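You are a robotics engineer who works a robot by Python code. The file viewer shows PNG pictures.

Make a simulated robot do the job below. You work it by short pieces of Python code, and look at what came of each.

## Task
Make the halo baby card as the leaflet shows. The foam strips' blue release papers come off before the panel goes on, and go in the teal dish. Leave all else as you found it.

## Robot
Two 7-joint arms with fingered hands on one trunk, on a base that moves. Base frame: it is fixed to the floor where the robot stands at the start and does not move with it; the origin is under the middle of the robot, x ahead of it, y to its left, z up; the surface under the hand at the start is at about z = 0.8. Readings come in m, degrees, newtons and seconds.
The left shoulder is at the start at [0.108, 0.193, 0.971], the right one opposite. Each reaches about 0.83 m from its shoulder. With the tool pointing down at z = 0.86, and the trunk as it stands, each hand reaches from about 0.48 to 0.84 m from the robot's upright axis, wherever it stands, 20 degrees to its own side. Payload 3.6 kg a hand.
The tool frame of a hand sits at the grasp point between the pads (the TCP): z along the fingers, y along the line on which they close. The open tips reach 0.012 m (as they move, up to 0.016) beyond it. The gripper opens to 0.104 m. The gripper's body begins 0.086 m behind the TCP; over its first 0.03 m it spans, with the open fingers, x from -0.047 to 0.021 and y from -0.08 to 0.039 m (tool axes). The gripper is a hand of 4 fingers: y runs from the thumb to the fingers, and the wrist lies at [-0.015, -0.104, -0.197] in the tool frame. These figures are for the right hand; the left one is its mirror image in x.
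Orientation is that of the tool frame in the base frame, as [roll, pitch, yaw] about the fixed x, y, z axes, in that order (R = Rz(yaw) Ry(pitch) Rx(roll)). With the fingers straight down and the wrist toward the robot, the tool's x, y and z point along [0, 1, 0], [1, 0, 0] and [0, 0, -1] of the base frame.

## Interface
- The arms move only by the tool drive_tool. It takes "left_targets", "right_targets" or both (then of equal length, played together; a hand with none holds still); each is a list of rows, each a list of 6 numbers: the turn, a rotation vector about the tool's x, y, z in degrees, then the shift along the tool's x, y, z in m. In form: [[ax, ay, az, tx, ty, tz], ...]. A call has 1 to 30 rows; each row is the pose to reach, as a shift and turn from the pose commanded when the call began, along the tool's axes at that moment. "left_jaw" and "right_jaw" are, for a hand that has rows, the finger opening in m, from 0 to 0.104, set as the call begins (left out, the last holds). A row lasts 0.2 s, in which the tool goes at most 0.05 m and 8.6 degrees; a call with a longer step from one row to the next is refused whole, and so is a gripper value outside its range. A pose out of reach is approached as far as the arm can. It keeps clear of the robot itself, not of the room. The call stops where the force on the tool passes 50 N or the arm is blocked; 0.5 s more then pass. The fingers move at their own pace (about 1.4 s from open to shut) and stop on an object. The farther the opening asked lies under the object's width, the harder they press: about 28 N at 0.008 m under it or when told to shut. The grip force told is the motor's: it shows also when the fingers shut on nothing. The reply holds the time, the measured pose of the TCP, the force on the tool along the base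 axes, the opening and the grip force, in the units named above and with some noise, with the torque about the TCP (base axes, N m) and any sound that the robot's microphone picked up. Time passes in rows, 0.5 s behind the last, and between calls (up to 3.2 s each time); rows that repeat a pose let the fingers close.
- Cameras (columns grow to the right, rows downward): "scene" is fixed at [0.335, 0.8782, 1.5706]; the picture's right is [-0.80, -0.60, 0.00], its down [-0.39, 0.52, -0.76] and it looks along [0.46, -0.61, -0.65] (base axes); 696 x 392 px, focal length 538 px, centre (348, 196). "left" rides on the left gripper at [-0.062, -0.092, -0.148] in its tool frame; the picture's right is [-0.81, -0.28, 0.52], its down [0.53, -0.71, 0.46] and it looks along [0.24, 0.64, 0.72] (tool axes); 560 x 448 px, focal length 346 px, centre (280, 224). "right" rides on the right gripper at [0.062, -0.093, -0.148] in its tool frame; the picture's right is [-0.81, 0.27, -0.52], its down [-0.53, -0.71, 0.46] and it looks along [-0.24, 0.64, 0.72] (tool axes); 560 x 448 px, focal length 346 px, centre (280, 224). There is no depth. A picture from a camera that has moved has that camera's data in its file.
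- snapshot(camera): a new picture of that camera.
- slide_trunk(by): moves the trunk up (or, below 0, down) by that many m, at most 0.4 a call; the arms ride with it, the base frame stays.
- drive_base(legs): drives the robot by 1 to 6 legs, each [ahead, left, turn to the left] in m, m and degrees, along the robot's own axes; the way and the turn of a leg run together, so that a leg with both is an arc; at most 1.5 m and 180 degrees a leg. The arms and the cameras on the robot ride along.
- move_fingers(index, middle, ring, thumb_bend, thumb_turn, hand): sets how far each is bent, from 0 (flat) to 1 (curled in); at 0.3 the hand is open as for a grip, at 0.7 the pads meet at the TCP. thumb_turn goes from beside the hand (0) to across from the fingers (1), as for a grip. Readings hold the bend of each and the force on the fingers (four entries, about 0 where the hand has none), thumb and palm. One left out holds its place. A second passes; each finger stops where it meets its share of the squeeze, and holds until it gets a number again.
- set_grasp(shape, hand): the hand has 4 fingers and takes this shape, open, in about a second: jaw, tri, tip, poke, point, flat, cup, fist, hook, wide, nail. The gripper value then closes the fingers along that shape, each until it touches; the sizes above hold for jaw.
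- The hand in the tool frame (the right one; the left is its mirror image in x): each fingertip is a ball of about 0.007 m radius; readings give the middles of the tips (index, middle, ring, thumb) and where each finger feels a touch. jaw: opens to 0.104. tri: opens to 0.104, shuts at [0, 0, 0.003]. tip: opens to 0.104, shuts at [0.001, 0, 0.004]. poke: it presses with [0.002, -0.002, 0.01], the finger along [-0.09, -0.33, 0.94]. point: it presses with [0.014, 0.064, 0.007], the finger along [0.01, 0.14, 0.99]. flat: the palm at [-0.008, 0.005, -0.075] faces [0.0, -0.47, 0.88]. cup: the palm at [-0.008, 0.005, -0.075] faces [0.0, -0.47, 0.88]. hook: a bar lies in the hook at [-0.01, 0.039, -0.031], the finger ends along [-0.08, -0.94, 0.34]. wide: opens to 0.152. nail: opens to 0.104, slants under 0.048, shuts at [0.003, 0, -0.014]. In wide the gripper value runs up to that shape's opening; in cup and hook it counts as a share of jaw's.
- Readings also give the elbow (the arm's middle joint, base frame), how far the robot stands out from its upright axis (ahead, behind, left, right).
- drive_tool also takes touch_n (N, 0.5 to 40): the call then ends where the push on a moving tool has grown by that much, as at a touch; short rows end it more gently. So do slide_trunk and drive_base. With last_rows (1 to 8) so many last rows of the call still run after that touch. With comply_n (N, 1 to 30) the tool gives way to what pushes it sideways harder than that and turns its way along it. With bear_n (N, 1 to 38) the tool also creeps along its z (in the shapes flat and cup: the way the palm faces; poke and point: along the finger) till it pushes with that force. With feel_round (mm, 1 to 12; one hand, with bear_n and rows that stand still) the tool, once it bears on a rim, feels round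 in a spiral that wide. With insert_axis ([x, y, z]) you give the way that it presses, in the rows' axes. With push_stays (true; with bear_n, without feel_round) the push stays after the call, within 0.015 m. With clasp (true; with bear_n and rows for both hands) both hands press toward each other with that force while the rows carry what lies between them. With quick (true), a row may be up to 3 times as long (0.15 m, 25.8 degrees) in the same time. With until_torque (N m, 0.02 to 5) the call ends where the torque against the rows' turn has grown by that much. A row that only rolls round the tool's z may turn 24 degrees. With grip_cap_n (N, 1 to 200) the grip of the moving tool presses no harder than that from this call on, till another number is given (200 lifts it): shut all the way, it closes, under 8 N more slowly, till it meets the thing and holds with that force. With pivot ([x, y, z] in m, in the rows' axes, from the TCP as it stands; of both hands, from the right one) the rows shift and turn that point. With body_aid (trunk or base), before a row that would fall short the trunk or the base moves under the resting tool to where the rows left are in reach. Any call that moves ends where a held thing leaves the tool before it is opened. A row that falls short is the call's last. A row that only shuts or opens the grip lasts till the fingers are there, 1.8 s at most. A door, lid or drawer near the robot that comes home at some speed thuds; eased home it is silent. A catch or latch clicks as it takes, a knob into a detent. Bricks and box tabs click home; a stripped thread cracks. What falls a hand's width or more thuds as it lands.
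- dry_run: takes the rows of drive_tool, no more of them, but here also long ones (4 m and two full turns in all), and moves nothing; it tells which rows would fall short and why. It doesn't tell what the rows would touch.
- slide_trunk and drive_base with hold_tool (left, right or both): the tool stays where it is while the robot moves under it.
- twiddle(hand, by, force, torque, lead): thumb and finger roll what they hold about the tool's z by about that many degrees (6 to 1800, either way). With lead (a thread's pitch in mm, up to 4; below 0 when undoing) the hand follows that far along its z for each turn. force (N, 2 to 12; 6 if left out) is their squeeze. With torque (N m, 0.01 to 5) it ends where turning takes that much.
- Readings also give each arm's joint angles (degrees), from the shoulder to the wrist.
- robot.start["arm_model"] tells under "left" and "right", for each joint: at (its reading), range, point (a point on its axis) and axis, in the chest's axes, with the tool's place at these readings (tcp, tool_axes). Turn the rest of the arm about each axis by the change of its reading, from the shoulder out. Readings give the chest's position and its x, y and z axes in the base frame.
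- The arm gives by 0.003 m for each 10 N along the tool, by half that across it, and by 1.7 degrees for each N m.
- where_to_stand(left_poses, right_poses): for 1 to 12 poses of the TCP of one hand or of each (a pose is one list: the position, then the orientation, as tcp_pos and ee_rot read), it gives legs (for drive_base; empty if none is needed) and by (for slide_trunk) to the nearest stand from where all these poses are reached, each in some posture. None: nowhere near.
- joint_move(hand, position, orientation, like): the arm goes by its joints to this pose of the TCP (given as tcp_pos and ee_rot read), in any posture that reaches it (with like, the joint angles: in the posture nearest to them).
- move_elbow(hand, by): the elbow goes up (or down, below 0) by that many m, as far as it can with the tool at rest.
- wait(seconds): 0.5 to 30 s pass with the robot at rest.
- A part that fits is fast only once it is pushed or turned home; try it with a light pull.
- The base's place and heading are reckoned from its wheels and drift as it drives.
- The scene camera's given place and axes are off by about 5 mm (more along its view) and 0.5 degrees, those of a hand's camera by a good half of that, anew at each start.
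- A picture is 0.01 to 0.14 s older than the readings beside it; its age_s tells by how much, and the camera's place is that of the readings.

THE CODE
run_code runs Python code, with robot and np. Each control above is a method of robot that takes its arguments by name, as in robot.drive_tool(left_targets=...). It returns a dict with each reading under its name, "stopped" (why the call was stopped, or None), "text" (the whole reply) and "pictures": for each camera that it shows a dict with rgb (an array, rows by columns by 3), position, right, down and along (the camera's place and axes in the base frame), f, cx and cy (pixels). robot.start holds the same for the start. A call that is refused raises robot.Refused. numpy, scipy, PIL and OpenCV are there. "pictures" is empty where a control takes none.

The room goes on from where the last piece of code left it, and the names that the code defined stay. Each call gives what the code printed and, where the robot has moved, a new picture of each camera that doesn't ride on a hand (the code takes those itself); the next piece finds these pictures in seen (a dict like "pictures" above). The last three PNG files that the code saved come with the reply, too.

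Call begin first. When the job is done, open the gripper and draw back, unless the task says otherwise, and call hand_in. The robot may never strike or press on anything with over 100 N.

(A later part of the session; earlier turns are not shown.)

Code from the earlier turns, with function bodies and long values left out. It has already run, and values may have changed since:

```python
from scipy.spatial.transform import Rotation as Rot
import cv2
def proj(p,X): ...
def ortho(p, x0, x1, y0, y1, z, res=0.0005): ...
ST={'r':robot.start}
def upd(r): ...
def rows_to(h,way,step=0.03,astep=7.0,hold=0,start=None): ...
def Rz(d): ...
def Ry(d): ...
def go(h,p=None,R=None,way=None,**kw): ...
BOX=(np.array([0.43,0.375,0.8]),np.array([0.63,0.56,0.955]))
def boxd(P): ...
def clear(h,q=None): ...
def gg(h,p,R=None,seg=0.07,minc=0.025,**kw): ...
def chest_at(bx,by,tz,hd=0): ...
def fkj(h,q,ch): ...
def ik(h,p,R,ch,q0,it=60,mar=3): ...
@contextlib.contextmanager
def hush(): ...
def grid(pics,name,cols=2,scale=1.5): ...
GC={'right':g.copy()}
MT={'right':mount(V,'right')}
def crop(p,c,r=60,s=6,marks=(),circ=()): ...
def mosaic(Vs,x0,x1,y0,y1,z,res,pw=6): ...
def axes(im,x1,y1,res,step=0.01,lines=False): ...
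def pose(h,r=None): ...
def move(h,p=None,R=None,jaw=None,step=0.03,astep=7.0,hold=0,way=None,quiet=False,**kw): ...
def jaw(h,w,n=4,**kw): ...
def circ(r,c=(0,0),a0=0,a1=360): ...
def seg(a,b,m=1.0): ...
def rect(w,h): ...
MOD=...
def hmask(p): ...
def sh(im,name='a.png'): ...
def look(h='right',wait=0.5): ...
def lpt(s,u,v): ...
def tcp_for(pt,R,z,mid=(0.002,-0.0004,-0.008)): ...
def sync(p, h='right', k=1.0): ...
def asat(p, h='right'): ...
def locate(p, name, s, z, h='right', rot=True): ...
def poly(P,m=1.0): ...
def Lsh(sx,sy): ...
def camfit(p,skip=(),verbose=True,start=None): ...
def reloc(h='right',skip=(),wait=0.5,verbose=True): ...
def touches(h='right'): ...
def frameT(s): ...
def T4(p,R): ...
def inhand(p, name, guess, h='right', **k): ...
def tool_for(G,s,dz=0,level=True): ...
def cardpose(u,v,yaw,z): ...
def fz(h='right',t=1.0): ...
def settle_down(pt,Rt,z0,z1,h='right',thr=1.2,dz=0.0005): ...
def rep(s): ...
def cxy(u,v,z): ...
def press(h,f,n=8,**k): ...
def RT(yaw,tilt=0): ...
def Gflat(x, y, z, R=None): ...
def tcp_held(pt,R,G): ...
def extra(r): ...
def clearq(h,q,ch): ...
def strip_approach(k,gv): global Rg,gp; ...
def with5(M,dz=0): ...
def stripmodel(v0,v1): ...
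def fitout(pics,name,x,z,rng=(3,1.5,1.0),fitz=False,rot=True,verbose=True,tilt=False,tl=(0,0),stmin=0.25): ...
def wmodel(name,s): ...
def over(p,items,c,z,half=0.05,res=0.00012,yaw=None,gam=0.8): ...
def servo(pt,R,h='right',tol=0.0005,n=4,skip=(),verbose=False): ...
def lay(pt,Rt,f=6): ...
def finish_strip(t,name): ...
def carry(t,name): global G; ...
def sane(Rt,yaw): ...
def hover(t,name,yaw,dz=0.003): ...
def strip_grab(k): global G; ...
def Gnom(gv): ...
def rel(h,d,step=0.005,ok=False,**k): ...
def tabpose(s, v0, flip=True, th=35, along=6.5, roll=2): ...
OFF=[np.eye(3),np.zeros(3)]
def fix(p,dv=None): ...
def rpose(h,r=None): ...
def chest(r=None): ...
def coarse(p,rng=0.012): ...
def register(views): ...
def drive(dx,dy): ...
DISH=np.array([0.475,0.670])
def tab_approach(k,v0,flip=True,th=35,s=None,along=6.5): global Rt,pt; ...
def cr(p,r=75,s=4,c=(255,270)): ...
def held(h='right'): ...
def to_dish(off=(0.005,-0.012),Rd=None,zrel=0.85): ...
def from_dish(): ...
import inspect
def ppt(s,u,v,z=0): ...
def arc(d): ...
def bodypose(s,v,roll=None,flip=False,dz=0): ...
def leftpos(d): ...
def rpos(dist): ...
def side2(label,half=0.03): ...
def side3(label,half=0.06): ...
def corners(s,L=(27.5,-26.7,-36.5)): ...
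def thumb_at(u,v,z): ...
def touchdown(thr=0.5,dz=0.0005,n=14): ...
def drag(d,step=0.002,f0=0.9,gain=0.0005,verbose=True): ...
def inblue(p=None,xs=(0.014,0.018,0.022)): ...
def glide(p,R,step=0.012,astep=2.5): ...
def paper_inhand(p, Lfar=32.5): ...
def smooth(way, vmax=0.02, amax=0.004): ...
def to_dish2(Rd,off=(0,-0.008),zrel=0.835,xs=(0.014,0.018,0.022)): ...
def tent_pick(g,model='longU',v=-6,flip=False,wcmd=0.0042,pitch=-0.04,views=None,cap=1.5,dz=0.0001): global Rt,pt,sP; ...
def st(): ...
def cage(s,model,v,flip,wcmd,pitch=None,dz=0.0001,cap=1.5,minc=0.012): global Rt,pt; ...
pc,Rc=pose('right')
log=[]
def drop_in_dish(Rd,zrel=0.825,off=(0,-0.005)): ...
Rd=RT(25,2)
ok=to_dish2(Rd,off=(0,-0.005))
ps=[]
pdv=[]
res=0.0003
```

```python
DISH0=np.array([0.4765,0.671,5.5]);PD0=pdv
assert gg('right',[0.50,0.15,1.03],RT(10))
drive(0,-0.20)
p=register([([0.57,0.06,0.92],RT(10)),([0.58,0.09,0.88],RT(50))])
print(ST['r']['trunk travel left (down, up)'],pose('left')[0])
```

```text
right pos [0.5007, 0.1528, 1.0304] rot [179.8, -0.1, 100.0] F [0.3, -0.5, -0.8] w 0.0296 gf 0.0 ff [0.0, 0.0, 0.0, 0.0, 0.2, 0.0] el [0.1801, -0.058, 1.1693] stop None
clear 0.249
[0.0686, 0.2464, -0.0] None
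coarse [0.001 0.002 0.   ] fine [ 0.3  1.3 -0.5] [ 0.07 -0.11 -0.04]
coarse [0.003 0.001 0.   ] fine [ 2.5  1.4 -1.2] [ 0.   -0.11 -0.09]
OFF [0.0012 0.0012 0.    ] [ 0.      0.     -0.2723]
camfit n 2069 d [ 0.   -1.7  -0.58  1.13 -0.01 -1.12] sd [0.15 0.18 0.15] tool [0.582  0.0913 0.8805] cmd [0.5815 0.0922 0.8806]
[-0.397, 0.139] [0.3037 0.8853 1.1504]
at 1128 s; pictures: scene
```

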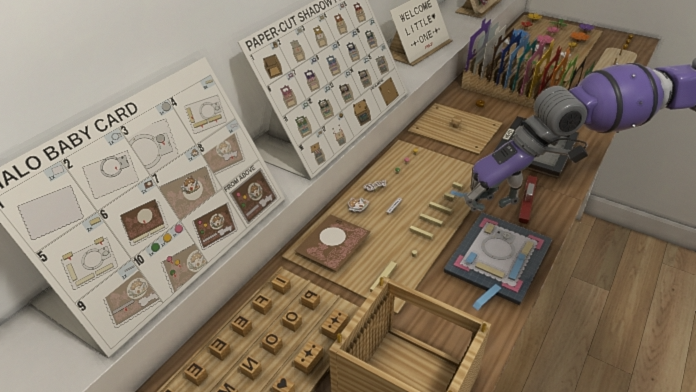

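```python
assert gg('right',[0.55,-0.08,1.02],RT(10),seg=0.1)
def predict(h,way):
    q=np.array(ST['r'][h+'_joint angles'],float);ch=chest();p0,R0=pose(h);out=[]
    for p,R in way:
        rv=Rot.from_matrix(R0.T@R).as_rotvec();n=max(2,int(np.linalg.norm(p-p0)/0.02),int(np.degrees(np.linalg.norm(rv))/5));cl=9
        for i in range(1,n+1):
            q,e,pts=ik(h,p0+(np.array(p)-p0)*i/n,R0@Rot.from_rotvec(rv*i/n).as_matrix(),ch,q);cl=min(cl,clearq(h,q,ch))
        print(np.round(p,3),'err %.4f clear %.3f'%(e,cl),'elbow',pts[3].round(3),q.round());p0,R0=np.array(p),R
RLd=RT(5.5)@Ry(4)
way=[(np.array(x),RLd) for x in ([0.476,0.68,1.03],[0.476,0.663,0.80],[0.476,0.663,1.02],[0.55,0.30,1.02],[0.562,0.30,0.83],[0.562,0.314,0.80])]
predict('left',way)
for k in (2,6): print(robot.dry_run(left_targets=rows_to('left',way[:k],step=0.08,astep=15)[-30:])['text'].split('\n')[0])
print(BOX)
```

```text
right pos [0.5512, -0.0778, 1.0188] rot [-179.9, -0.1, 100.3] F [-0.3, 0.5, 0.9] w 0.0296 gf 0.0 ff [0.0, 0.1, 0.0, 0.0, 0.1, 0.0] el [0.2024, -0.2545, 1.167] stop None
clear 0.443
[0.476 0.68  1.03 ] err 0.0000 clear 0.167 elbow [0.092 0.744 1.208] [ 92. 106. -57. 124.  80. -61.  29.]
[0.476 0.663 0.8  ] err 0.0000 clear 0.035 elbow [0.153 0.751 1.16 ] [ 80.  93. -88. 118.  30. -36.  65.]
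[0.476 0.663 1.02 ] err 0.0000 clear 0.035 elbow [0.097 0.745 1.204] [ 93. 105. -58. 127.  76. -62.  34.]
[0.55 0.3  1.02] err 0.0000 clear 0.109 elbow [0.425 0.565 1.127] [ 108.   29.  -69.  122.   52. -112.   82.]
[0.562 0.3   0.83 ] err 0.0000 clear -0.004 elbow [0.393 0.573 1.037] [ 91.  31. -85. 114.  27. -92.  86.]
[0.562 0.314 0.8  ] err 0.0000 clear -0.028 elbow [0.383 0.583 1.028] [ 88.  33. -87. 113.  24. -88.  86.]
every row is in reach
every row is in reach
(array([0.43 , 0.375, 0.8  ]), array([0.63 , 0.56 , 0.955]))
at 1131 s; pictures: scene
```

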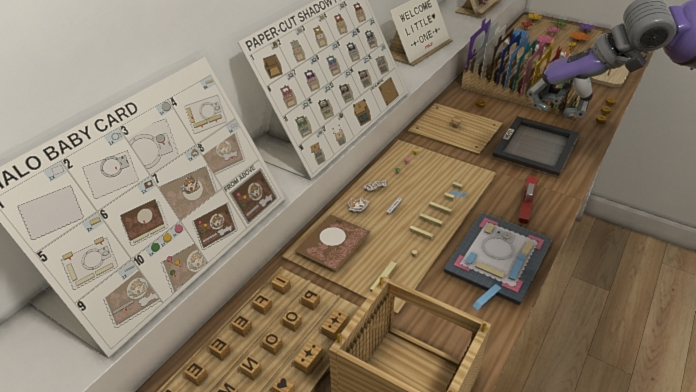

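```python
def boxd(P):
    P=np.atleast_2d(P);Q=(P-[0.451,0.379,0.8])@Rz(4.6)
    d=np.linalg.norm(np.maximum(0,np.maximum(-Q,Q-[0.18,0.178,0.157])),axis=1)
    for c in ([0.012,0.014],[0.012,0.162],[0.166,0.014],[0.166,0.162]): d=np.minimum(d,np.linalg.norm(Q-[c[0],c[1],0.172],axis=1)-0.005)
    return d
sc=seen['scene'];im=cv2.resize(sc['rgb'],None,fx=2,fy=2,interpolation=cv2.INTER_CUBIC)
for c in [(0,0,0.157),(0.18,0,0.157),(0.18,0,0),(0,0,0),(0.012,0.014,0.177),(0.166,0.014,0.177),(0.18,0.178,0.157)]:
    w=Rz(4.6)@np.array(c)+[0.451,0.379,0.8];u=proj(sc,w[None])[0]*2;cv2.circle(im,(int(u[0]),int(u[1])),3,(255,0,0),-1)
sh(im[450:,550:1150],'b.png')
way=[(np.array(x),RLd) for x in ([0.476,0.68,1.03],[0.476,0.663,0.80],[0.476,0.663,1.02],[0.497,0.30,1.02],[0.497,0.30,0.83],[0.497,0.312,0.80])]
predict('left',way)
for k in (2,6): print(robot.dry_run(left_targets=rows_to('left',way[:k],step=0.08,astep=15)[-30:])['text'].split('\n')[0])
```

```text
[0.476 0.68  1.03 ] err 0.0000 clear 0.159 elbow [0.092 0.744 1.208] [ 92. 106. -57. 124.  80. -61.  29.]
[0.476 0.663 0.8  ] err 0.0000 clear 0.039 elbow [0.153 0.751 1.16 ] [ 80.  93. -88. 118.  30. -36.  65.]
[0.476 0.663 1.02 ] err 0.0000 clear 0.039 elbow [0.097 0.745 1.204] [ 93. 105. -58. 127.  76. -62.  34.]
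[0.497 0.3   1.02 ] err 0.0000 clear 0.109 elbow [0.424 0.574 1.163] [ 117.   31.  -77.  133.   60. -112.   96.]
[0.497 0.3   0.83 ] err 0.0000 clear 0.005 elbow [0.402 0.578 1.064] [ 98.  32. -98. 127.  29. -97. 101.]
[0.497 0.312 0.8  ] err 0.0000 clear -0.007 elbow [0.393 0.587 1.053] [  95.   34. -101.  125.   25.  -93.  101.]
every row is in reach
every row is in reach
at 1131 s; pictures: scene, b.png
```

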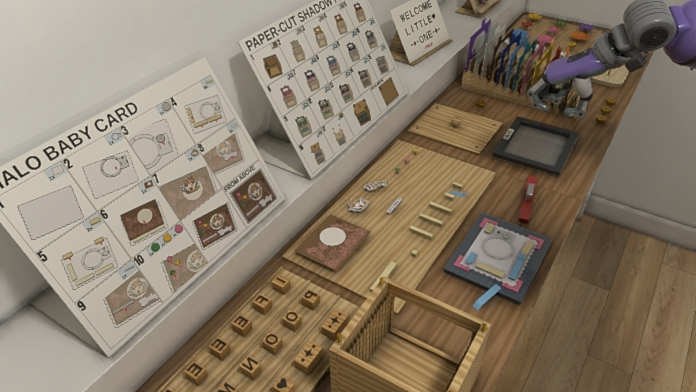

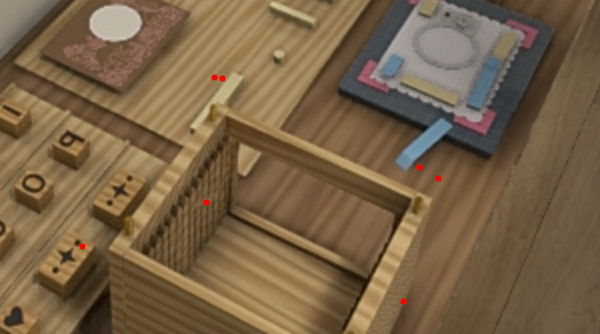

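```python
c0,C0_=chest();b0=np.array(ST['r']['robot x, y, heading'][:2]+[0]);print(c0,b0)
def predict2(h,way,d,q=None):
    q=np.array(ST['r'][h+'_joint angles'],float) if q is None else q;ch=(c0+d,C0_);p0,R0=pose(h);p0=p0+d;out=[]
    for p,R in way:
        rv=Rot.from_matrix(R0.T@R).as_rotvec();n=max(2,int(np.linalg.norm(p-p0)/0.03),int(np.degrees(np.linalg.norm(rv))/8))
        for i in range(1,n+1): q,e,pts=ik(h,p0+(np.array(p)-p0)*i/n,R0@Rot.from_rotvec(rv*i/n).as_matrix(),ch,q)
        out.append((round(e,3),round(clearq(h,q,ch),3),pts[3].round(2).tolist()));p0,R0=np.array(p),R
    return out
for dx in (0,-0.07,-0.14):
    for dy in (0,-0.1,-0.2):
        o=predict2('left',way,np.array([dx,dy,0]));print(dx,dy,'pick',[float(x) for x in o[1][:2]],'place',[float(x) for x in o[5][:2]],o[5][2])
```

```text
[0.123  0.2449 1.1752] [0.0686 0.246  0.    ]
0 0 pick [0.0, 0.039] place [0.0, -0.007] [0.39, 0.59, 1.05]
0 -0.1 pick [0.0, 0.039] place [0.0, 0.012] [0.3, 0.57, 1.03]
0 -0.2 pick [0.0, 0.039] place [0.0, 0.025] [0.23, 0.53, 1.08]
-0.07 0 pick [0.0, 0.039] place [0.0, 0.009] [0.31, 0.58, 1.02]
-0.07 -0.1 pick [0.0, 0.039] place [0.0, 0.021] [0.25, 0.55, 1.02]
-0.07 -0.2 pick [0.0, 0.039] place [0.0, 0.025] [0.19, 0.5, 1.05]
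-0.14 0 pick [0.0, 0.039] place [0.0, 0.02] [0.24, 0.55, 1.0]
-0.14 -0.1 pick [0.0, 0.039] place [0.0, 0.025] [0.2, 0.52, 1.01]
-0.14 -0.2 pick [0.0, 0.039] place [0.0, 0.025] [0.16, 0.47, 1.02]
at 1131 s; pictures: none, as the robot has not moved
```

```python
assert gg('right',[0.55,0.05,1.02],RT(10),seg=0.1)
drive(-0.07,-0.15)
p=register([([0.57,0.06,0.92],RT(10)),([0.58,0.09,0.88],RT(50))])
assert gg('right',[0.55,-0.10,1.02],RT(10),seg=0.1)
upd(robot.set_grasp(shape='wide',hand='left'));print(ST['r']['left_fingertips'],ST['r']['left_grip_width'])
assert gg('left',[0.45,0.70,1.08],RLd,seg=0.1)
assert gg('left',[0.476,0.665,0.92],RLd,seg=0.05)
jaw('left',0.135,n=6);touches('left');print(ST['r']['left_fingertips'])
pl=look('left');sh(pl['rgb'],'a.png');print(GC.keys(),MT.keys())
```

```text
right pos [0.548, 0.0518, 1.019] rot [-179.9, 0.0, 100.3] F [0.2, -0.5, -0.6] w 0.0296 gf 0.1 ff [0.0, 0.1, 0.0, 0.1, 0.1, 0.0] el [0.2934, -0.222, 1.1592] stop None
clear 0.331
[-0.005, 0.0967, 0.2] None
coarse [ 0.002 -0.003  0.   ] fine [ 1.6 -2.7 -1.2] [-0.04 -0.08 -0.14]
coarse [ 0.002 -0.001  0.   ] fine [ 1.2  0.1 -1.3] [-0.06 -0.18 -0.06]
OFF [0.0025 0.0007 0.    ] [ 0.      0.     -0.3732]
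camfit n 2145 d [-0.56 -2.22  0.25  0.    1.34 -1.17] sd [0.15 0.18 0.15] tool [0.5807 0.0888 0.8813] cmd [0.5811 0.0896 0.8819]
right pos [0.5505, -0.0967, 1.0202] rot [-180.0, -0.1, 100.7] F [0.0, 0.3, 0.3] w 0.0296 gf 0.0 ff [0.0, 0.0, 0.0, 0.0, 0.0, 0.0] el [0.2589, -0.3458, 1.1631] stop None
clear 0.468
[[-0.0062, 0.082, -0.0126], [0.0115, 0.0816, -0.0129], [0.0278, 0.0817, -0.0148], [0.0, -0.0828, -0.0138]] 0.1488
left pos [0.4425, 0.7017, 1.0817] rot [179.7, -4.2, 95.8] F [0.0, -0.5, -0.3] w 0.1521 gf 0.1 ff [0.1, 0.0, 0.0, 0.0, 0.0, 0.0] el [0.0805, 0.5977, 1.1791] stop None
clear 0.215
left pos [0.4695, 0.6683, 0.9212] rot [179.8, -4.0, 95.9] F [-0.3, 0.0, -0.2] w 0.1521 gf 0.0 ff [0.0, 0.0, 0.0, 0.1, 0.0, 0.0] el [0.0862, 0.6023, 1.1692] stop None
clear 0.071
w 0.1349 gf 0.2 ff [0.0, 0.0, 0.0, 0.0, 0.1, 0.0] touch None tips [[-0.0057, 0.0748, -0.0072], [-0.0008, -0.0749, -0.0083]] F [-0.8, -0.3, 0.0] None
[[-0.0057, 0.0748, -0.0072], [0.0109, 0.0754, -0.0065], [0.027, 0.076, -0.0107], [-0.0008, -0.0749, -0.0083]]
dict_keys(['right']) dict_keys(['right'])
at 1156 s; pictures: scene, a.png
```

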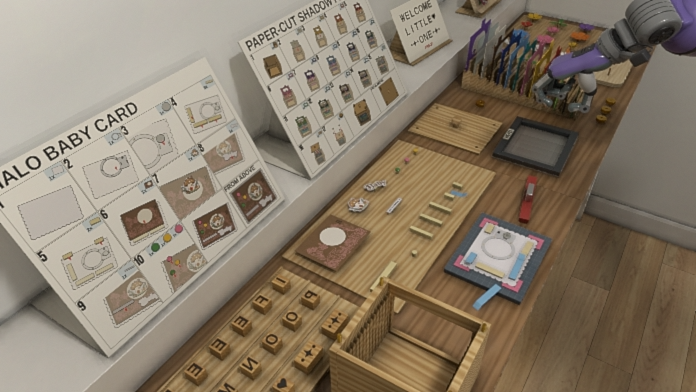

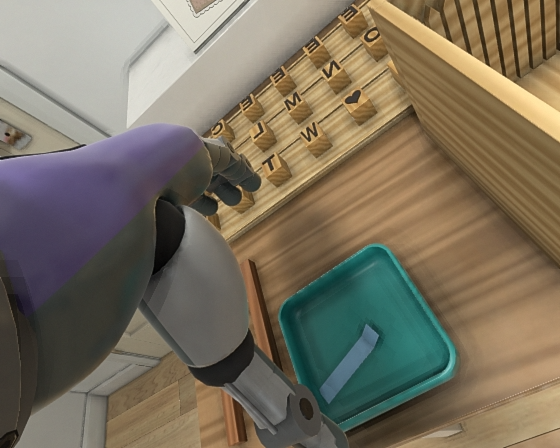

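```python
def lmap(p):
    q=dict(p);q.update(position=OFF[0]@np.array(p['position'])+OFF[1],right=OFF[0]@np.array(p['right']),down=OFF[0]@np.array(p['down']),along=OFF[0]@np.array(p['along']));return q
def rrect(w,h,r):
    return np.vstack([seg((-w/2+r,-h/2),(w/2-r,-h/2)),seg((w/2,-h/2+r),(w/2,h/2-r)),seg((w/2-r,h/2),(-w/2+r,h/2)),seg((-w/2,h/2-r),(-w/2,-h/2+r)),circ(r,(w/2-r,h/2-r),0,90),circ(r,(-w/2+r,h/2-r),90,180),circ(r,(-w/2+r,-h/2+r),180,270),circ(r,(w/2-r,-h/2+r),270,360)])
MOD['dish']=rrect(111,109,17)
DS=np.array([*DISH0,0.816])
sh(np.hstack([over(p_,[('dish',DS)],DS,0.816,half=0.08,res=0.0003) for p_ in (PD0[0],lmap(pl))]),'b.png')
jaw('left',0.124,n=5)
assert gg('left',[0.4765,0.665,0.85],RLd,seg=0.03);pl=lmap(look('left'));print(ST['r']['left_fingertips'])
sh(np.hstack([over(pl,[('dish',DS)],DS,0.816,half=0.09,res=0.0003),cv2.resize(pl['rgb'],(750,600))]),'a.png')
```

```text
left pos [0.4711, 0.6667, 0.8496] rot [-179.8, -3.9, 95.9] F [-0.3, -1.0, -0.1] w 0.1251 gf 0.1 ff [0.0, 0.1, 0.0, 0.1, 0.0, 0.0] el [0.1007, 0.6001, 1.1452] stop None
clear 0.043
[[-0.0057, 0.0688, -0.004], [0.0114, 0.07, -0.0017], [0.0276, 0.0706, -0.0057], [0.0003, -0.0694, -0.0044]]
at 1161 s; pictures: scene, b.png, a.png
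```

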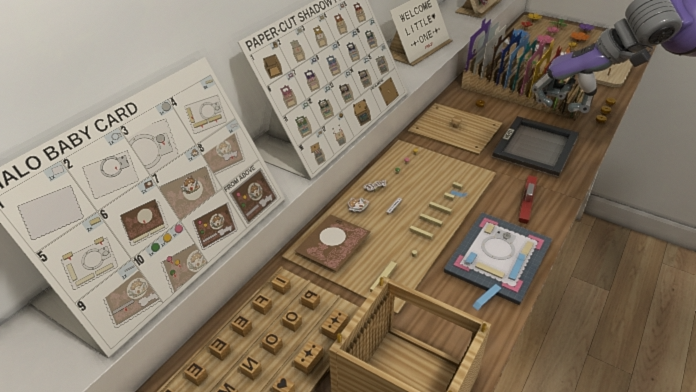

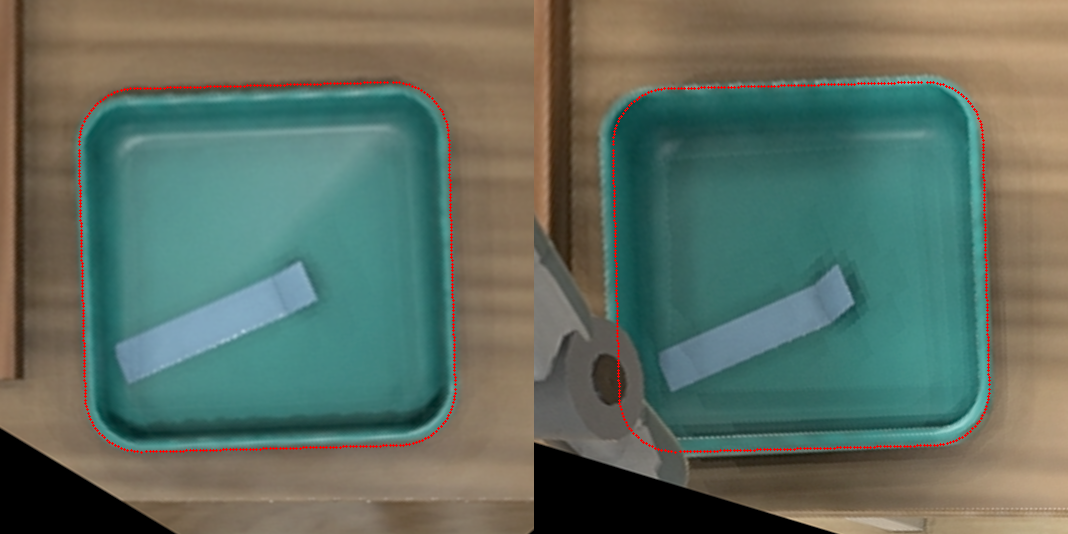

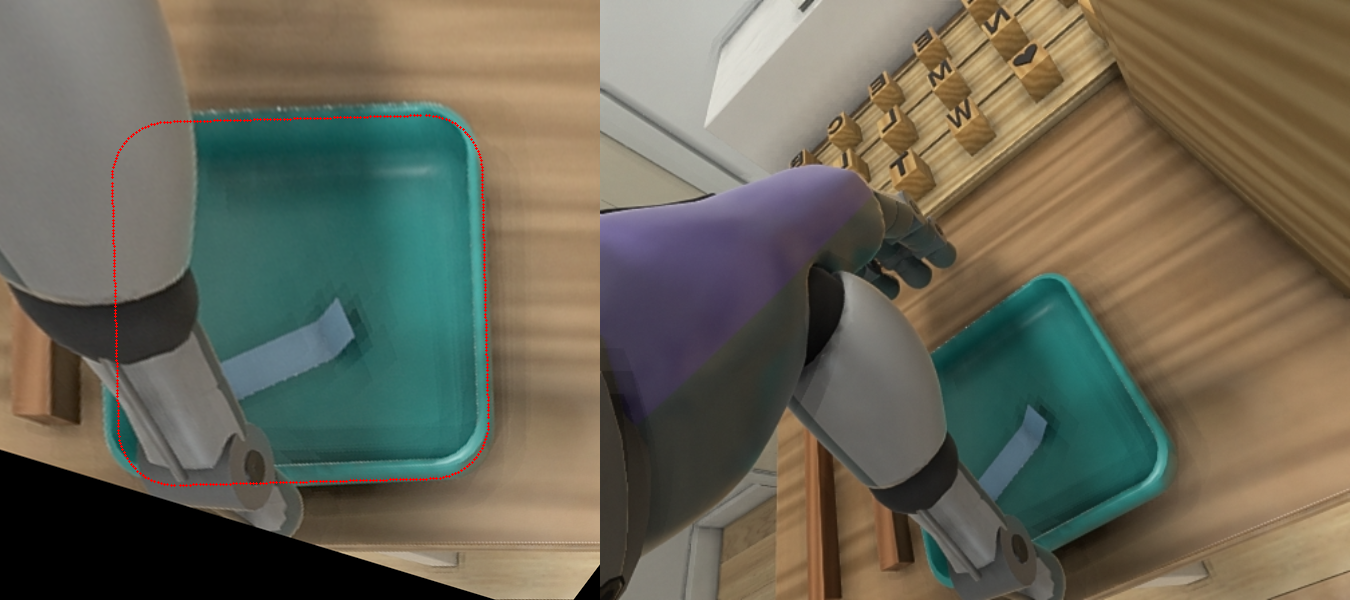

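```python
r=move('left',[0.4775,0.666,0.82],RLd,step=0.005,quiet=True,touch_n=3);touches('left')
z=0.82
while z>0.799:
    z-=0.0015;r=move('left',[0.4775,0.666,z],RLd,quiet=True);f=r['left_finger forces']
    if max(f)>0.4: break
print('touch z',z);touches('left');print(r['left_fingertips'],clear('left'))
ZT=z
pl=look('left',0);sh(pl['rgb'])
```

```text
w 0.1251 gf 0.0 ff [0.1, 0.1, 0.0, 0.0, 0.0, 0.1] touch None tips [[-0.0057, 0.0688, -0.004], [0.0003, -0.0694, -0.0044]] F [-0.4, -0.4, -0.2] None
touch z 0.8050000000000005
w 0.1251 gf 0.0 ff [0.0, 0.7, 0.1, 0.0, 0.1, 0.1] touch [None, [0.0065, 0.0721, 0.0065], None, None] tips [[-0.0057, 0.0688, -0.004], [0.0003, -0.0694, -0.0044]] F [-0.3, 0.4, 0.8] None
[[-0.0057, 0.0688, -0.004], [0.0114, 0.07, -0.0017], [0.0276, 0.0706, -0.0057], [0.0003, -0.0694, -0.0044]] 0.043050804306551
at 1168 s; pictures: scene, a.png
```

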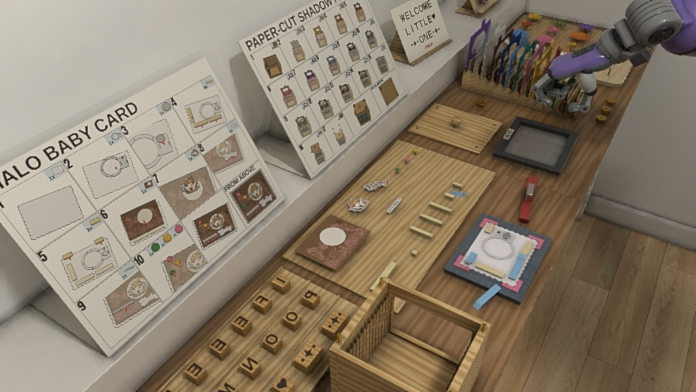

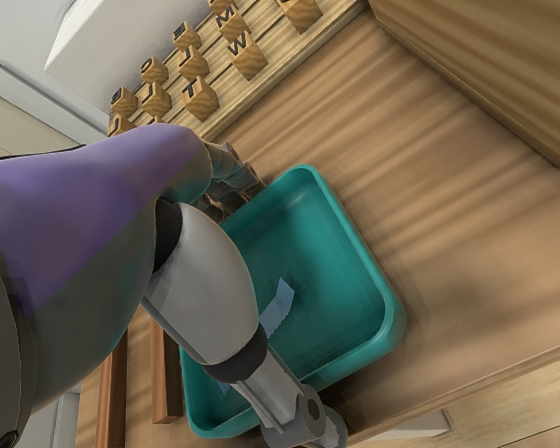

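```python
GP=np.array([0.4775,0.666,ZT+0.0065])
move('left',GP,RLd,step=0.003,quiet=True)
r=jaw('left',0.09,n=8,grip_cap_n=8);touches('left');print(r['left_fingertips']);pa=look('left',0)
if r['left_grip_width']>0.098:
    r=move('left',GP+[0,0,0.003],RLd,step=0.001,quiet=True,touch_n=5);touches('left')
    if not r['stopped']: r=move('left',GP+[0,0,0.012],RLd,step=0.003,quiet=True)
    upd(robot.wait(seconds=2));touches('left')
pb=look('left',0);grid([pa,pb],'a.png',2,1.4)
```

```text
w 0.1024 gf 4.7 ff [6.8, 0.0, 1.4, 0.1, 8.9, 0.0] touch [[-0.0071, 0.0526, -0.0079], None, [0.0274, 0.0506, -0.0001], [-0.0007, -0.0529, -0.0076]] tips [[-0.0064, 0.0615, 0.0018], [0.0003, -0.0633, 0.0001]] F [-0.5, 0.6, 4.0] None
[[-0.0064, 0.0615, 0.0018], [0.0111, 0.0595, 0.003], [0.0264, 0.0571, 0.0], [0.0003, -0.0633, 0.0001]]
w 0.102 gf 4.7 ff [6.6, 0.0, 1.7, 0.0, 7.5, 0.0] touch [[-0.0075, 0.0521, -0.0085], None, [0.0266, 0.051, -0.0002], [-0.0012, -0.0529, -0.0073]] tips [[-0.0064, 0.0615, 0.0018], [0.0003, -0.0633, 0.0001]] F [0.0, 0.7, 0.9] None
w 0.0972 gf 8.1 ff [5.3, 2.0, 1.7, 0.1, 8.7, 0.1] touch [[-0.0062, 0.0511, -0.0034], [0.0113, 0.051, 0.0048], [0.0263, 0.0517, 0.0009], [-0.0002, -0.0544, 0.0019]] tips [[-0.006, 0.0586, 0.0033], [0.0014, -0.0595, 0.0019]] F [0.2, 0.1, -0.1] None
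at 1175 s; pictures: scene, a.png
```

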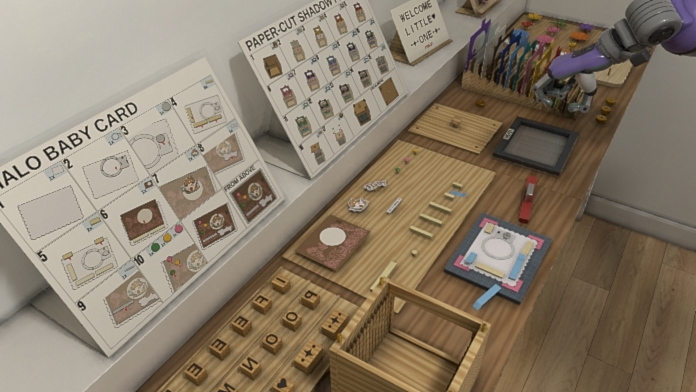

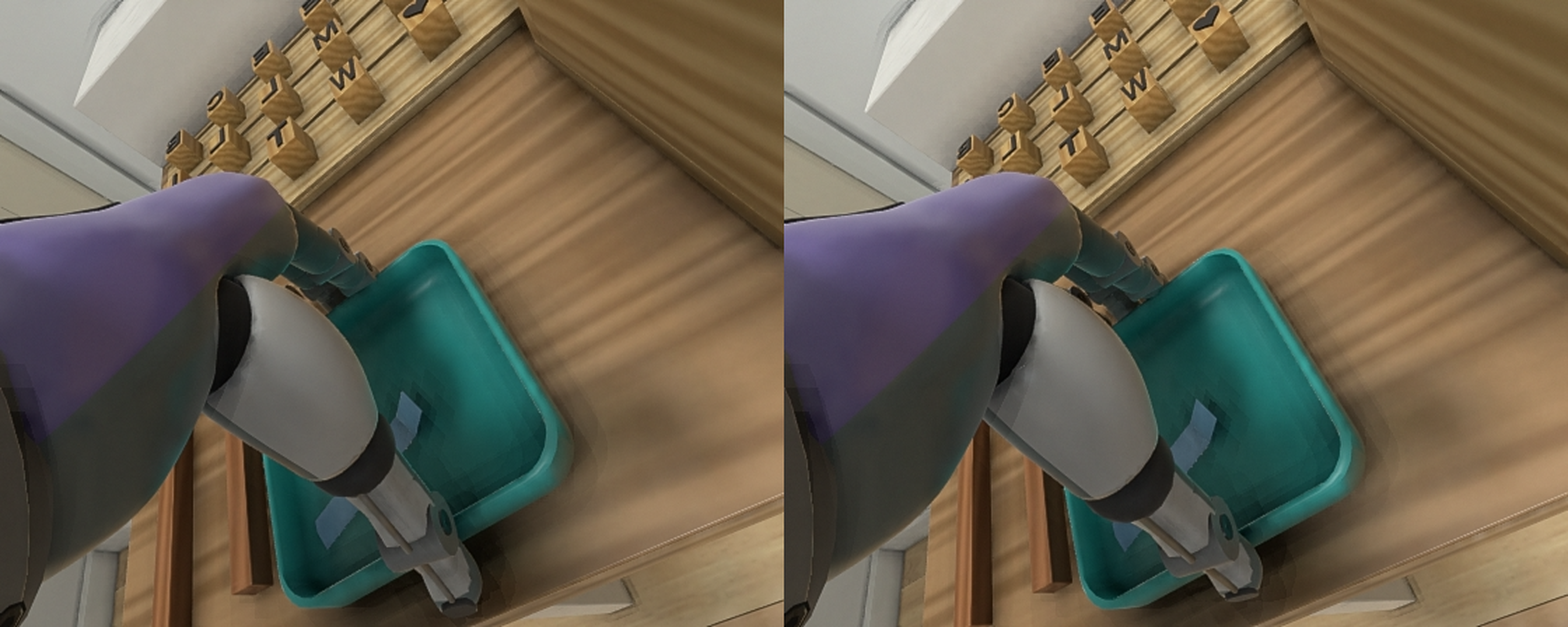

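```python
r=move('left',GP+[0,0,0.007],RLd,step=0.001,quiet=True,touch_n=6);touches('left');pa=look('left',0)
pc,Rc=pose('left');r=move('left',pc+[0.004,0,0],Rc,step=0.001,quiet=True,touch_n=4);touches('left');print(r['left_tcp_pos'],pc)
r=upd(robot.wait(seconds=1));print(r['left_force']);pb=look('left',0)
sh(np.hstack([over(lmap(p_),[('dish',DS)],DS,0.816,half=0.09,res=0.0003) for p_ in (pl,pa,pb)]),'a.png')
```

```text
w 0.0976 gf 7.5 ff [3.4, 2.3, 1.9, 0.1, 8.9, 0.0] touch [[-0.0057, 0.0504, -0.0016], [0.0107, 0.0509, 0.0041], [0.0266, 0.0515, 0.0007], [-0.0005, -0.0537, 0.0003]] tips [[-0.006, 0.0586, 0.0033], [-0.0006, -0.0601, 0.0011]] F [0.4, -0.3, 5.2] None
w 0.0975 gf 8.8 ff [2.7, 2.1, 1.7, 0.0, 9.3, 0.0] touch [[-0.0055, 0.0513, -0.0024], [0.0112, 0.0504, 0.0047], [0.0265, 0.0496, 0.0004], [0.0012, -0.0538, 0.0001]] tips [[-0.0059, 0.0587, 0.003], [0.0011, -0.0609, 0.0006]] F [-2.5, -0.6, 4.9] None
[0.4736, 0.6686, 0.8213] [0.4775 0.666  0.8185]
[-1.3, 0.3, 5.2]
at 1178 s; pictures: scene, a.png
```

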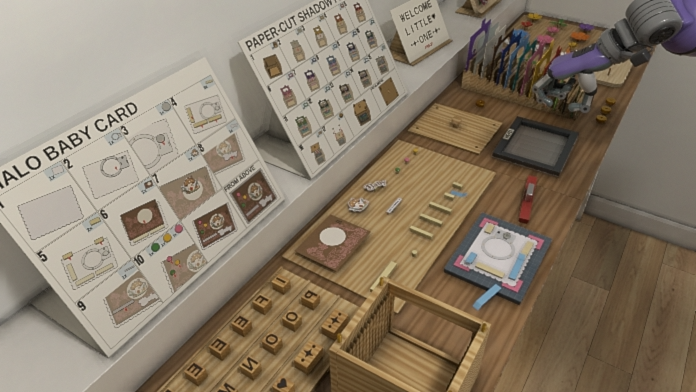

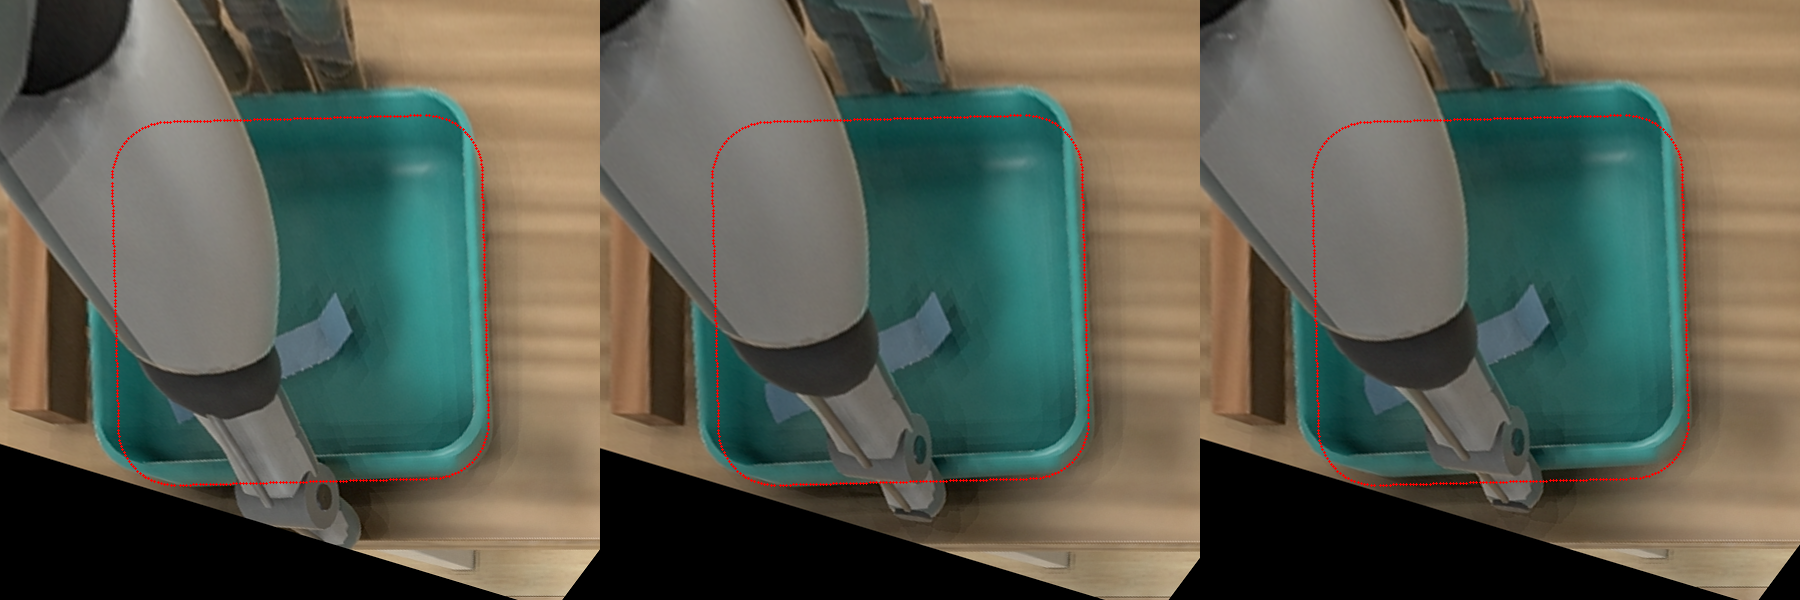

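```python
pc,Rc=pose('left');move('left',pc+[-0.002,0,0.002],Rc,step=0.001,quiet=True)
jaw('left',0.13,n=6);move('left',pc+[0,0,0.09],Rc,step=0.01,quiet=True)
upd(robot.set_grasp(shape='jaw',hand='left'));jaw('left',0.02,n=8,grip_cap_n=15);print(ST['r']['left_fingertips'])
RLp=RT(5.5,13);GP=np.array([0.4270,0.6635,0.8187])
assert gg('left',GP+[0,0,0.04],RLp,seg=0.05)
pl=lmap(look('left'));DS=np.array([0.4775,0.671,5.5,0.822]);MOD['dish']=rrect(106,105,16)
im=pl['rgb'].copy()
sh(np.hstack([over(pl,[('dish',DS)],DS,0.822,half=0.09,res=0.0003),cv2.resize(pl['rgb'],(750,600))]),'a.png')
```

```text
[[-0.0057, 0.0175, 0.0037], [0.0108, 0.0172, 0.004], [0.0266, 0.0179, 0.0005], [0.0001, -0.0177, 0.0027]]
left pos [0.42, 0.6648, 0.8592] rot [167.1, 0.1, 95.7] F [0.5, -1.0, -0.1] w 0.0184 gf 0.0 ff [0.0, 0.1, 0.0, 0.1, 0.1, 0.0] el [0.0418, 0.5967, 1.1859] stop None
clear 0.076
at 1190 s; pictures: scene, a.png
```

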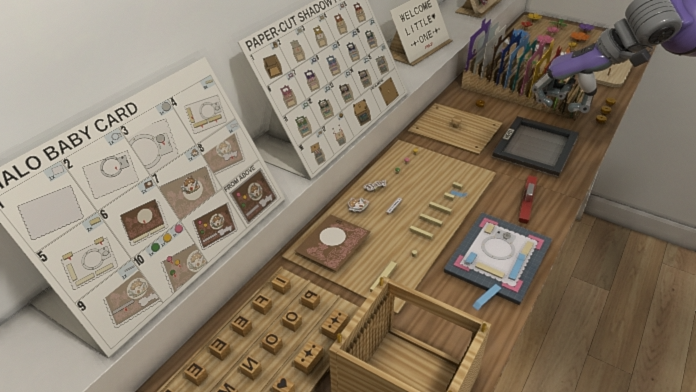

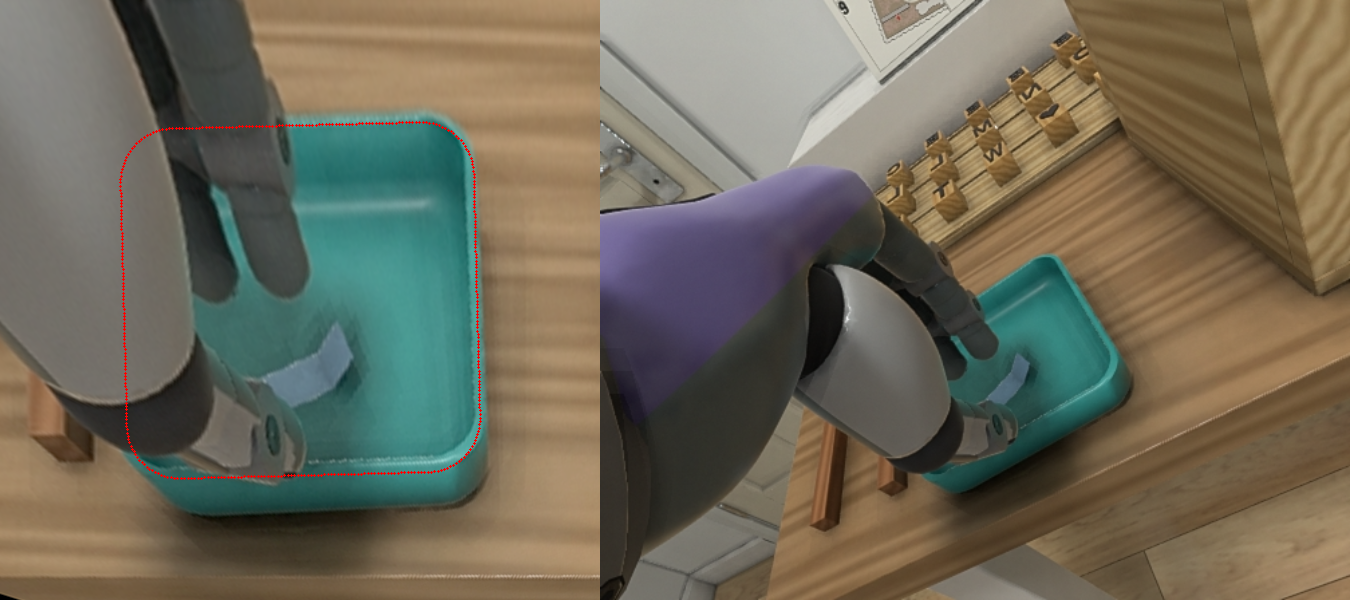

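```python
r=move('left',GP+[0.001,0,0.015],RLp,step=0.005,quiet=True,touch_n=3);touches('left')
for dz in (0.01,0.005,0.002,0.0):
    r=move('left',GP+[0.001,0,dz],RLp,step=0.002,quiet=True)
    if max(r['left_finger forces'])>0.5: print('touch at',dz);break
touches('left')
r=jaw('left',0.0,n=8,grip_cap_n=15);touches('left');pa=look('left',0)
GP=pose('left')[0]
r=move('left',GP+[0,0,0.018],RLp,step=0.003,quiet=True);touches('left');pb=look('left',0)
upd(robot.wait(seconds=3));touches('left');pc_=look('left',0)
grid([crop(p_,(310,290),130,2) for p_ in (pa,pb,pc_)],'a.png',3,1.1)
```

```text
w 0.0184 gf 0.0 ff [0.0, 0.0, 0.0, 0.0, 0.0, 0.0] touch None tips [[-0.0057, 0.0175, 0.0037], [0.0001, -0.0177, 0.0027]] F [0.2, 0.3, -0.1] None
w 0.0184 gf 0.1 ff [0.1, 0.1, 0.0, 0.0, 0.0, 0.1] touch None tips [[-0.0057, 0.0175, 0.0037], [0.0001, -0.0177, 0.0027]] F [0.1, 0.7, 0.1] None
w 0.001 gf 15.4 ff [8.8, 2.7, 1.2, 0.1, 12.7, 0.1] touch [[-0.0064, 0.0021, 0.0021], [0.0095, -0.0016, 0.0009], [0.0266, -0.0032, -0.0011], [0.0005, -0.0026, 0.0032]] tips [[-0.0048, 0.0062, 0.0041], [-0.0007, -0.0068, 0.0019]] F [0.3, 0.0, 0.1] None
w 0.0001 gf 14.7 ff [9.8, 2.5, 1.9, 0.0, 14.2, 0.1] touch [[-0.008, 0.0006, 0.0031], [0.0106, -0.0015, 0.0015], [0.0274, -0.0033, -0.0008], [0.0001, -0.0028, 0.0039]] tips [[-0.007, 0.0058, 0.0037], [0.0004, -0.0081, 0.004]] F [0.8, 0.3, -0.7] None
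w 0.0001 gf 14.5 ff [10.2, 2.4, 1.5, 0.1, 14.1, 0.1] touch [[-0.0056, 0.0004, 0.0031], [0.01, -0.0006, 0.0015], [0.027, -0.0026, -0.0003], [-0.0001, -0.0028, 0.0042]] tips [[-0.0065, 0.0051, 0.0031], [0.0004, -0.0081, 0.004]] F [-0.3, 0.0, -0.7] None
at 1202 s; pictures: scene, a.png
```

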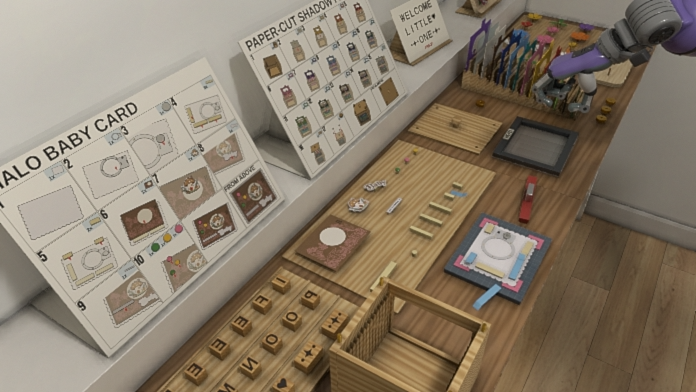

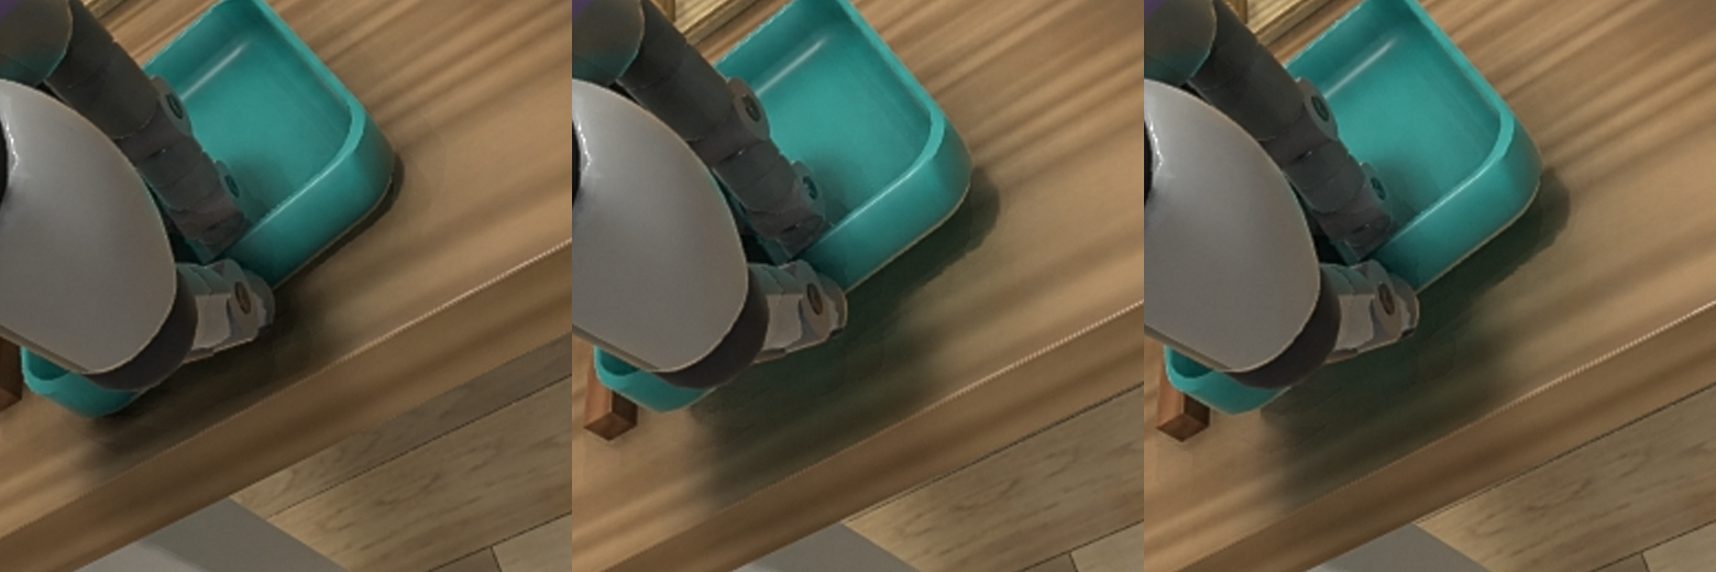

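```python
upd(robot.wait(seconds=8));touches('left');pd_=look('left',0)
sh(np.hstack([crop(p_,(310,270),130,2) for p_ in (pb,pd_)]),'b.png')
GP0=GP.copy();DP=GP0+np.array([0.560-0.4775,0.324-0.671,0])
predict('left',[(np.array(x),RLp) for x in (GP0+[0,0,0.21],DP+[-0.01,-0.025,0.21],DP+[-0.005,-0.025,0.04],DP)])
def smoothh(h,way,vmax=0.02):
    p0,R0=pose(h);P=np.array([p0]+[np.array(w[0],float) for w in way]);Rs=Rot.from_matrix([R0]+[w[1] for w in way])
    ang=np.array([(Rs[i].inv()*Rs[i+1]).magnitude() for i in range(len(way))])
    L=np.r_[0,np.cumsum(np.maximum(np.linalg.norm(np.diff(P,axis=0),axis=1),ang*0.25))]
    from scipy.spatial.transform import Slerp
    n=int(np.clip(np.ceil(L[-1]/vmax*1.5),4,30));t=np.arange(1,n+1)/n;ss=L[-1]*(3*t**2-2*t**3)
    sl=Slerp(L,Rs);pts=[(np.array([np.interp(x,L,P[:,k]) for k in range(3)]),sl(min(x,L[-1])).as_matrix()) for x in ss]
    r=go(h,way=pts,step=0.049,astep=8.4,quiet=True);assert r is not None and not r['stopped'];return r
if ST['r']['left_finger forces'][4]>8:
    smoothh('left',[(GP0+[0,0,0.21],RLp)],0.02);touches('left');print(clear('left'));sh(look('left',0)['rgb'],'a.png')
```

```text
w 0.0001 gf 15.1 ff [10.5, 2.4, 2.0, 0.1, 14.8, 0.0] touch [[-0.0073, 0.0005, 0.0027], [0.0092, -0.0007, 0.002], [0.027, -0.0028, -0.001], [-0.0007, -0.0033, 0.0037]] tips [[-0.0065, 0.0051, 0.0031], [-0.0013, -0.0079, 0.0035]] F [0.2, -0.6, -0.1] None
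[0.428 0.664 1.029] err 0.0000 clear 0.076 elbow [0.011 0.581 1.257] [ 70. 115. -56. 100. 117. -27. -13.]
[0.501 0.291 1.029] err 0.0000 clear 0.112 elbow [0.217 0.511 1.328] [ -6. 131.  33. 135.  50. -57. 102.]
[0.506 0.291 0.859] err 0.0000 clear 0.042 elbow [0.299 0.495 1.226] [-40. 135.  33. 128.  16. -62. 123.]
[0.511 0.316 0.819] err 0.0000 clear 0.017 elbow [0.297 0.503 1.199] [-46. 134.  31. 122.   8. -59. 125.]
w 0.0001 gf 14.7 ff [10.4, 2.4, 1.9, 0.1, 14.8, 0.1] touch [[-0.0065, -0.0002, 0.0033], [0.0095, -0.0012, 0.0024], [0.0269, -0.0028, -0.001], [-0.0005, -0.0042, 0.0036]] tips [[-0.0061, 0.0034, 0.004], [-0.0013, -0.0079, 0.0035]] F [-0.1, -0.6, -1.3] None
0.15929382276255774
at 1213 s; pictures: scene, b.png, a.png
```

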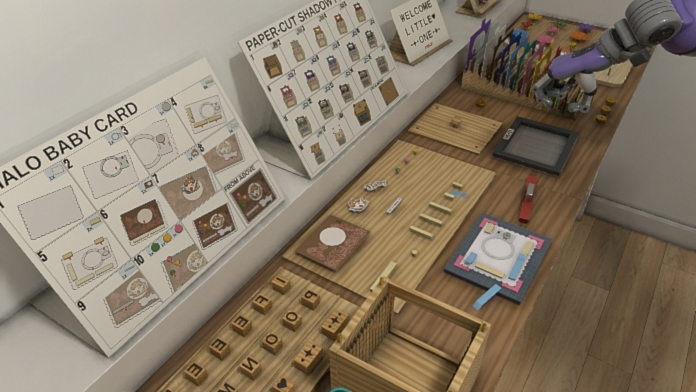

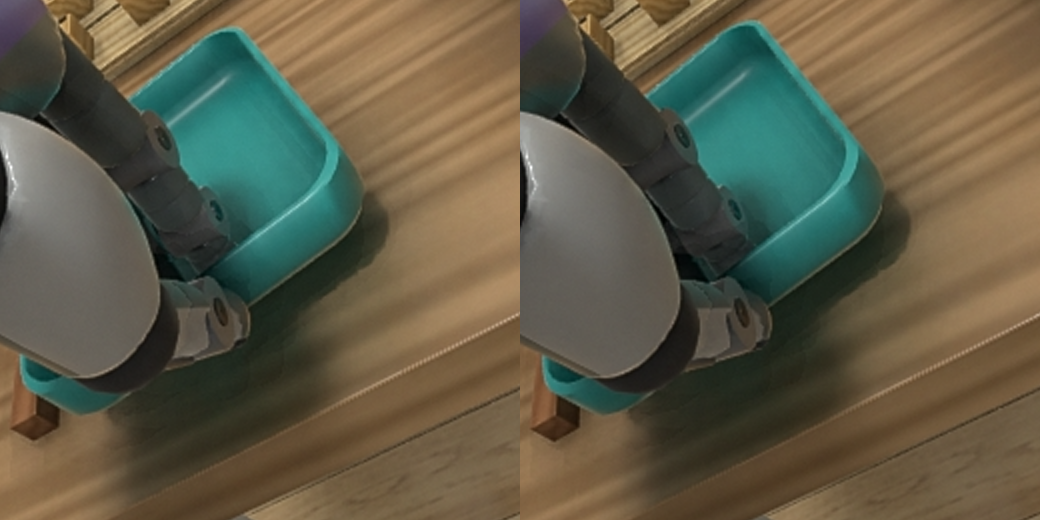

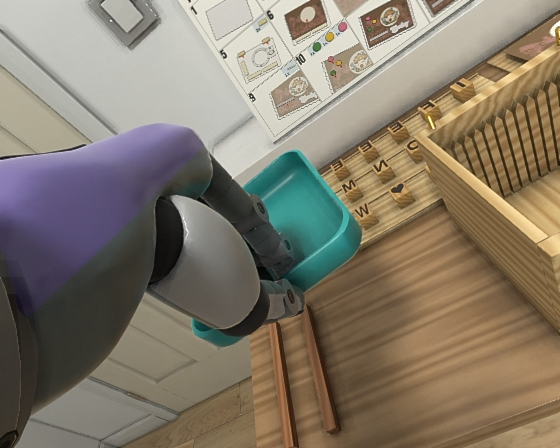

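```python
smoothh('left',[(DP+[-0.01,-0.025,0.21],RLp)],0.022);touches('left');print(clear('left'),ST['r']['left_elbow'] if 'left_elbow' in ST['r'] else '')
assert gg('left',DP+[-0.005,-0.025,0.045],RLp,seg=0.04,step=0.012,minc=0.02);touches('left')
pl=lmap(look('left'));sh(cv2.resize(pl['rgb'],None,fx=1.6,fy=1.6),'a.png')
```

```text
w 0.0005 gf 14.3 ff [10.4, 2.6, 1.0, 0.1, 13.3, 0.1] touch [[-0.0024, -0.0003, 0.0033], [0.0075, -0.0009, 0.002], [0.0262, -0.0051, -0.0011], [0.001, -0.0042, 0.0029]] tips [[-0.003, 0.0045, 0.0033], [0.0006, -0.0089, 0.0027]] F [-0.5, -0.6, -0.2] None
0.14008319387267817 [0.209, 0.5158, 1.3248]
left pos [0.5026, 0.2927, 0.8621] rot [166.9, 0.0, 95.8] F [0.1, -0.2, -0.5] w 0.0 gf 15.3 ff [8.8, 2.2, 1.4, 0.0, 12.3, 0.0] el [0.2944, 0.4926, 1.2288] stop None
clear 0.044
w 0.0 gf 15.3 ff [8.8, 2.2, 1.4, 0.0, 12.3, 0.0] touch [[-0.0069, -0.0006, 0.0029], [0.0109, -0.0011, 0.0019], [0.0271, -0.0026, 0.0006], [0.0, -0.0037, 0.0042]] tips [[-0.0059, 0.0039, 0.0036], [-0.0004, -0.0085, 0.0032]] F [0.1, -0.2, -0.5] None
at 1224 s; pictures: scene, a.png
```

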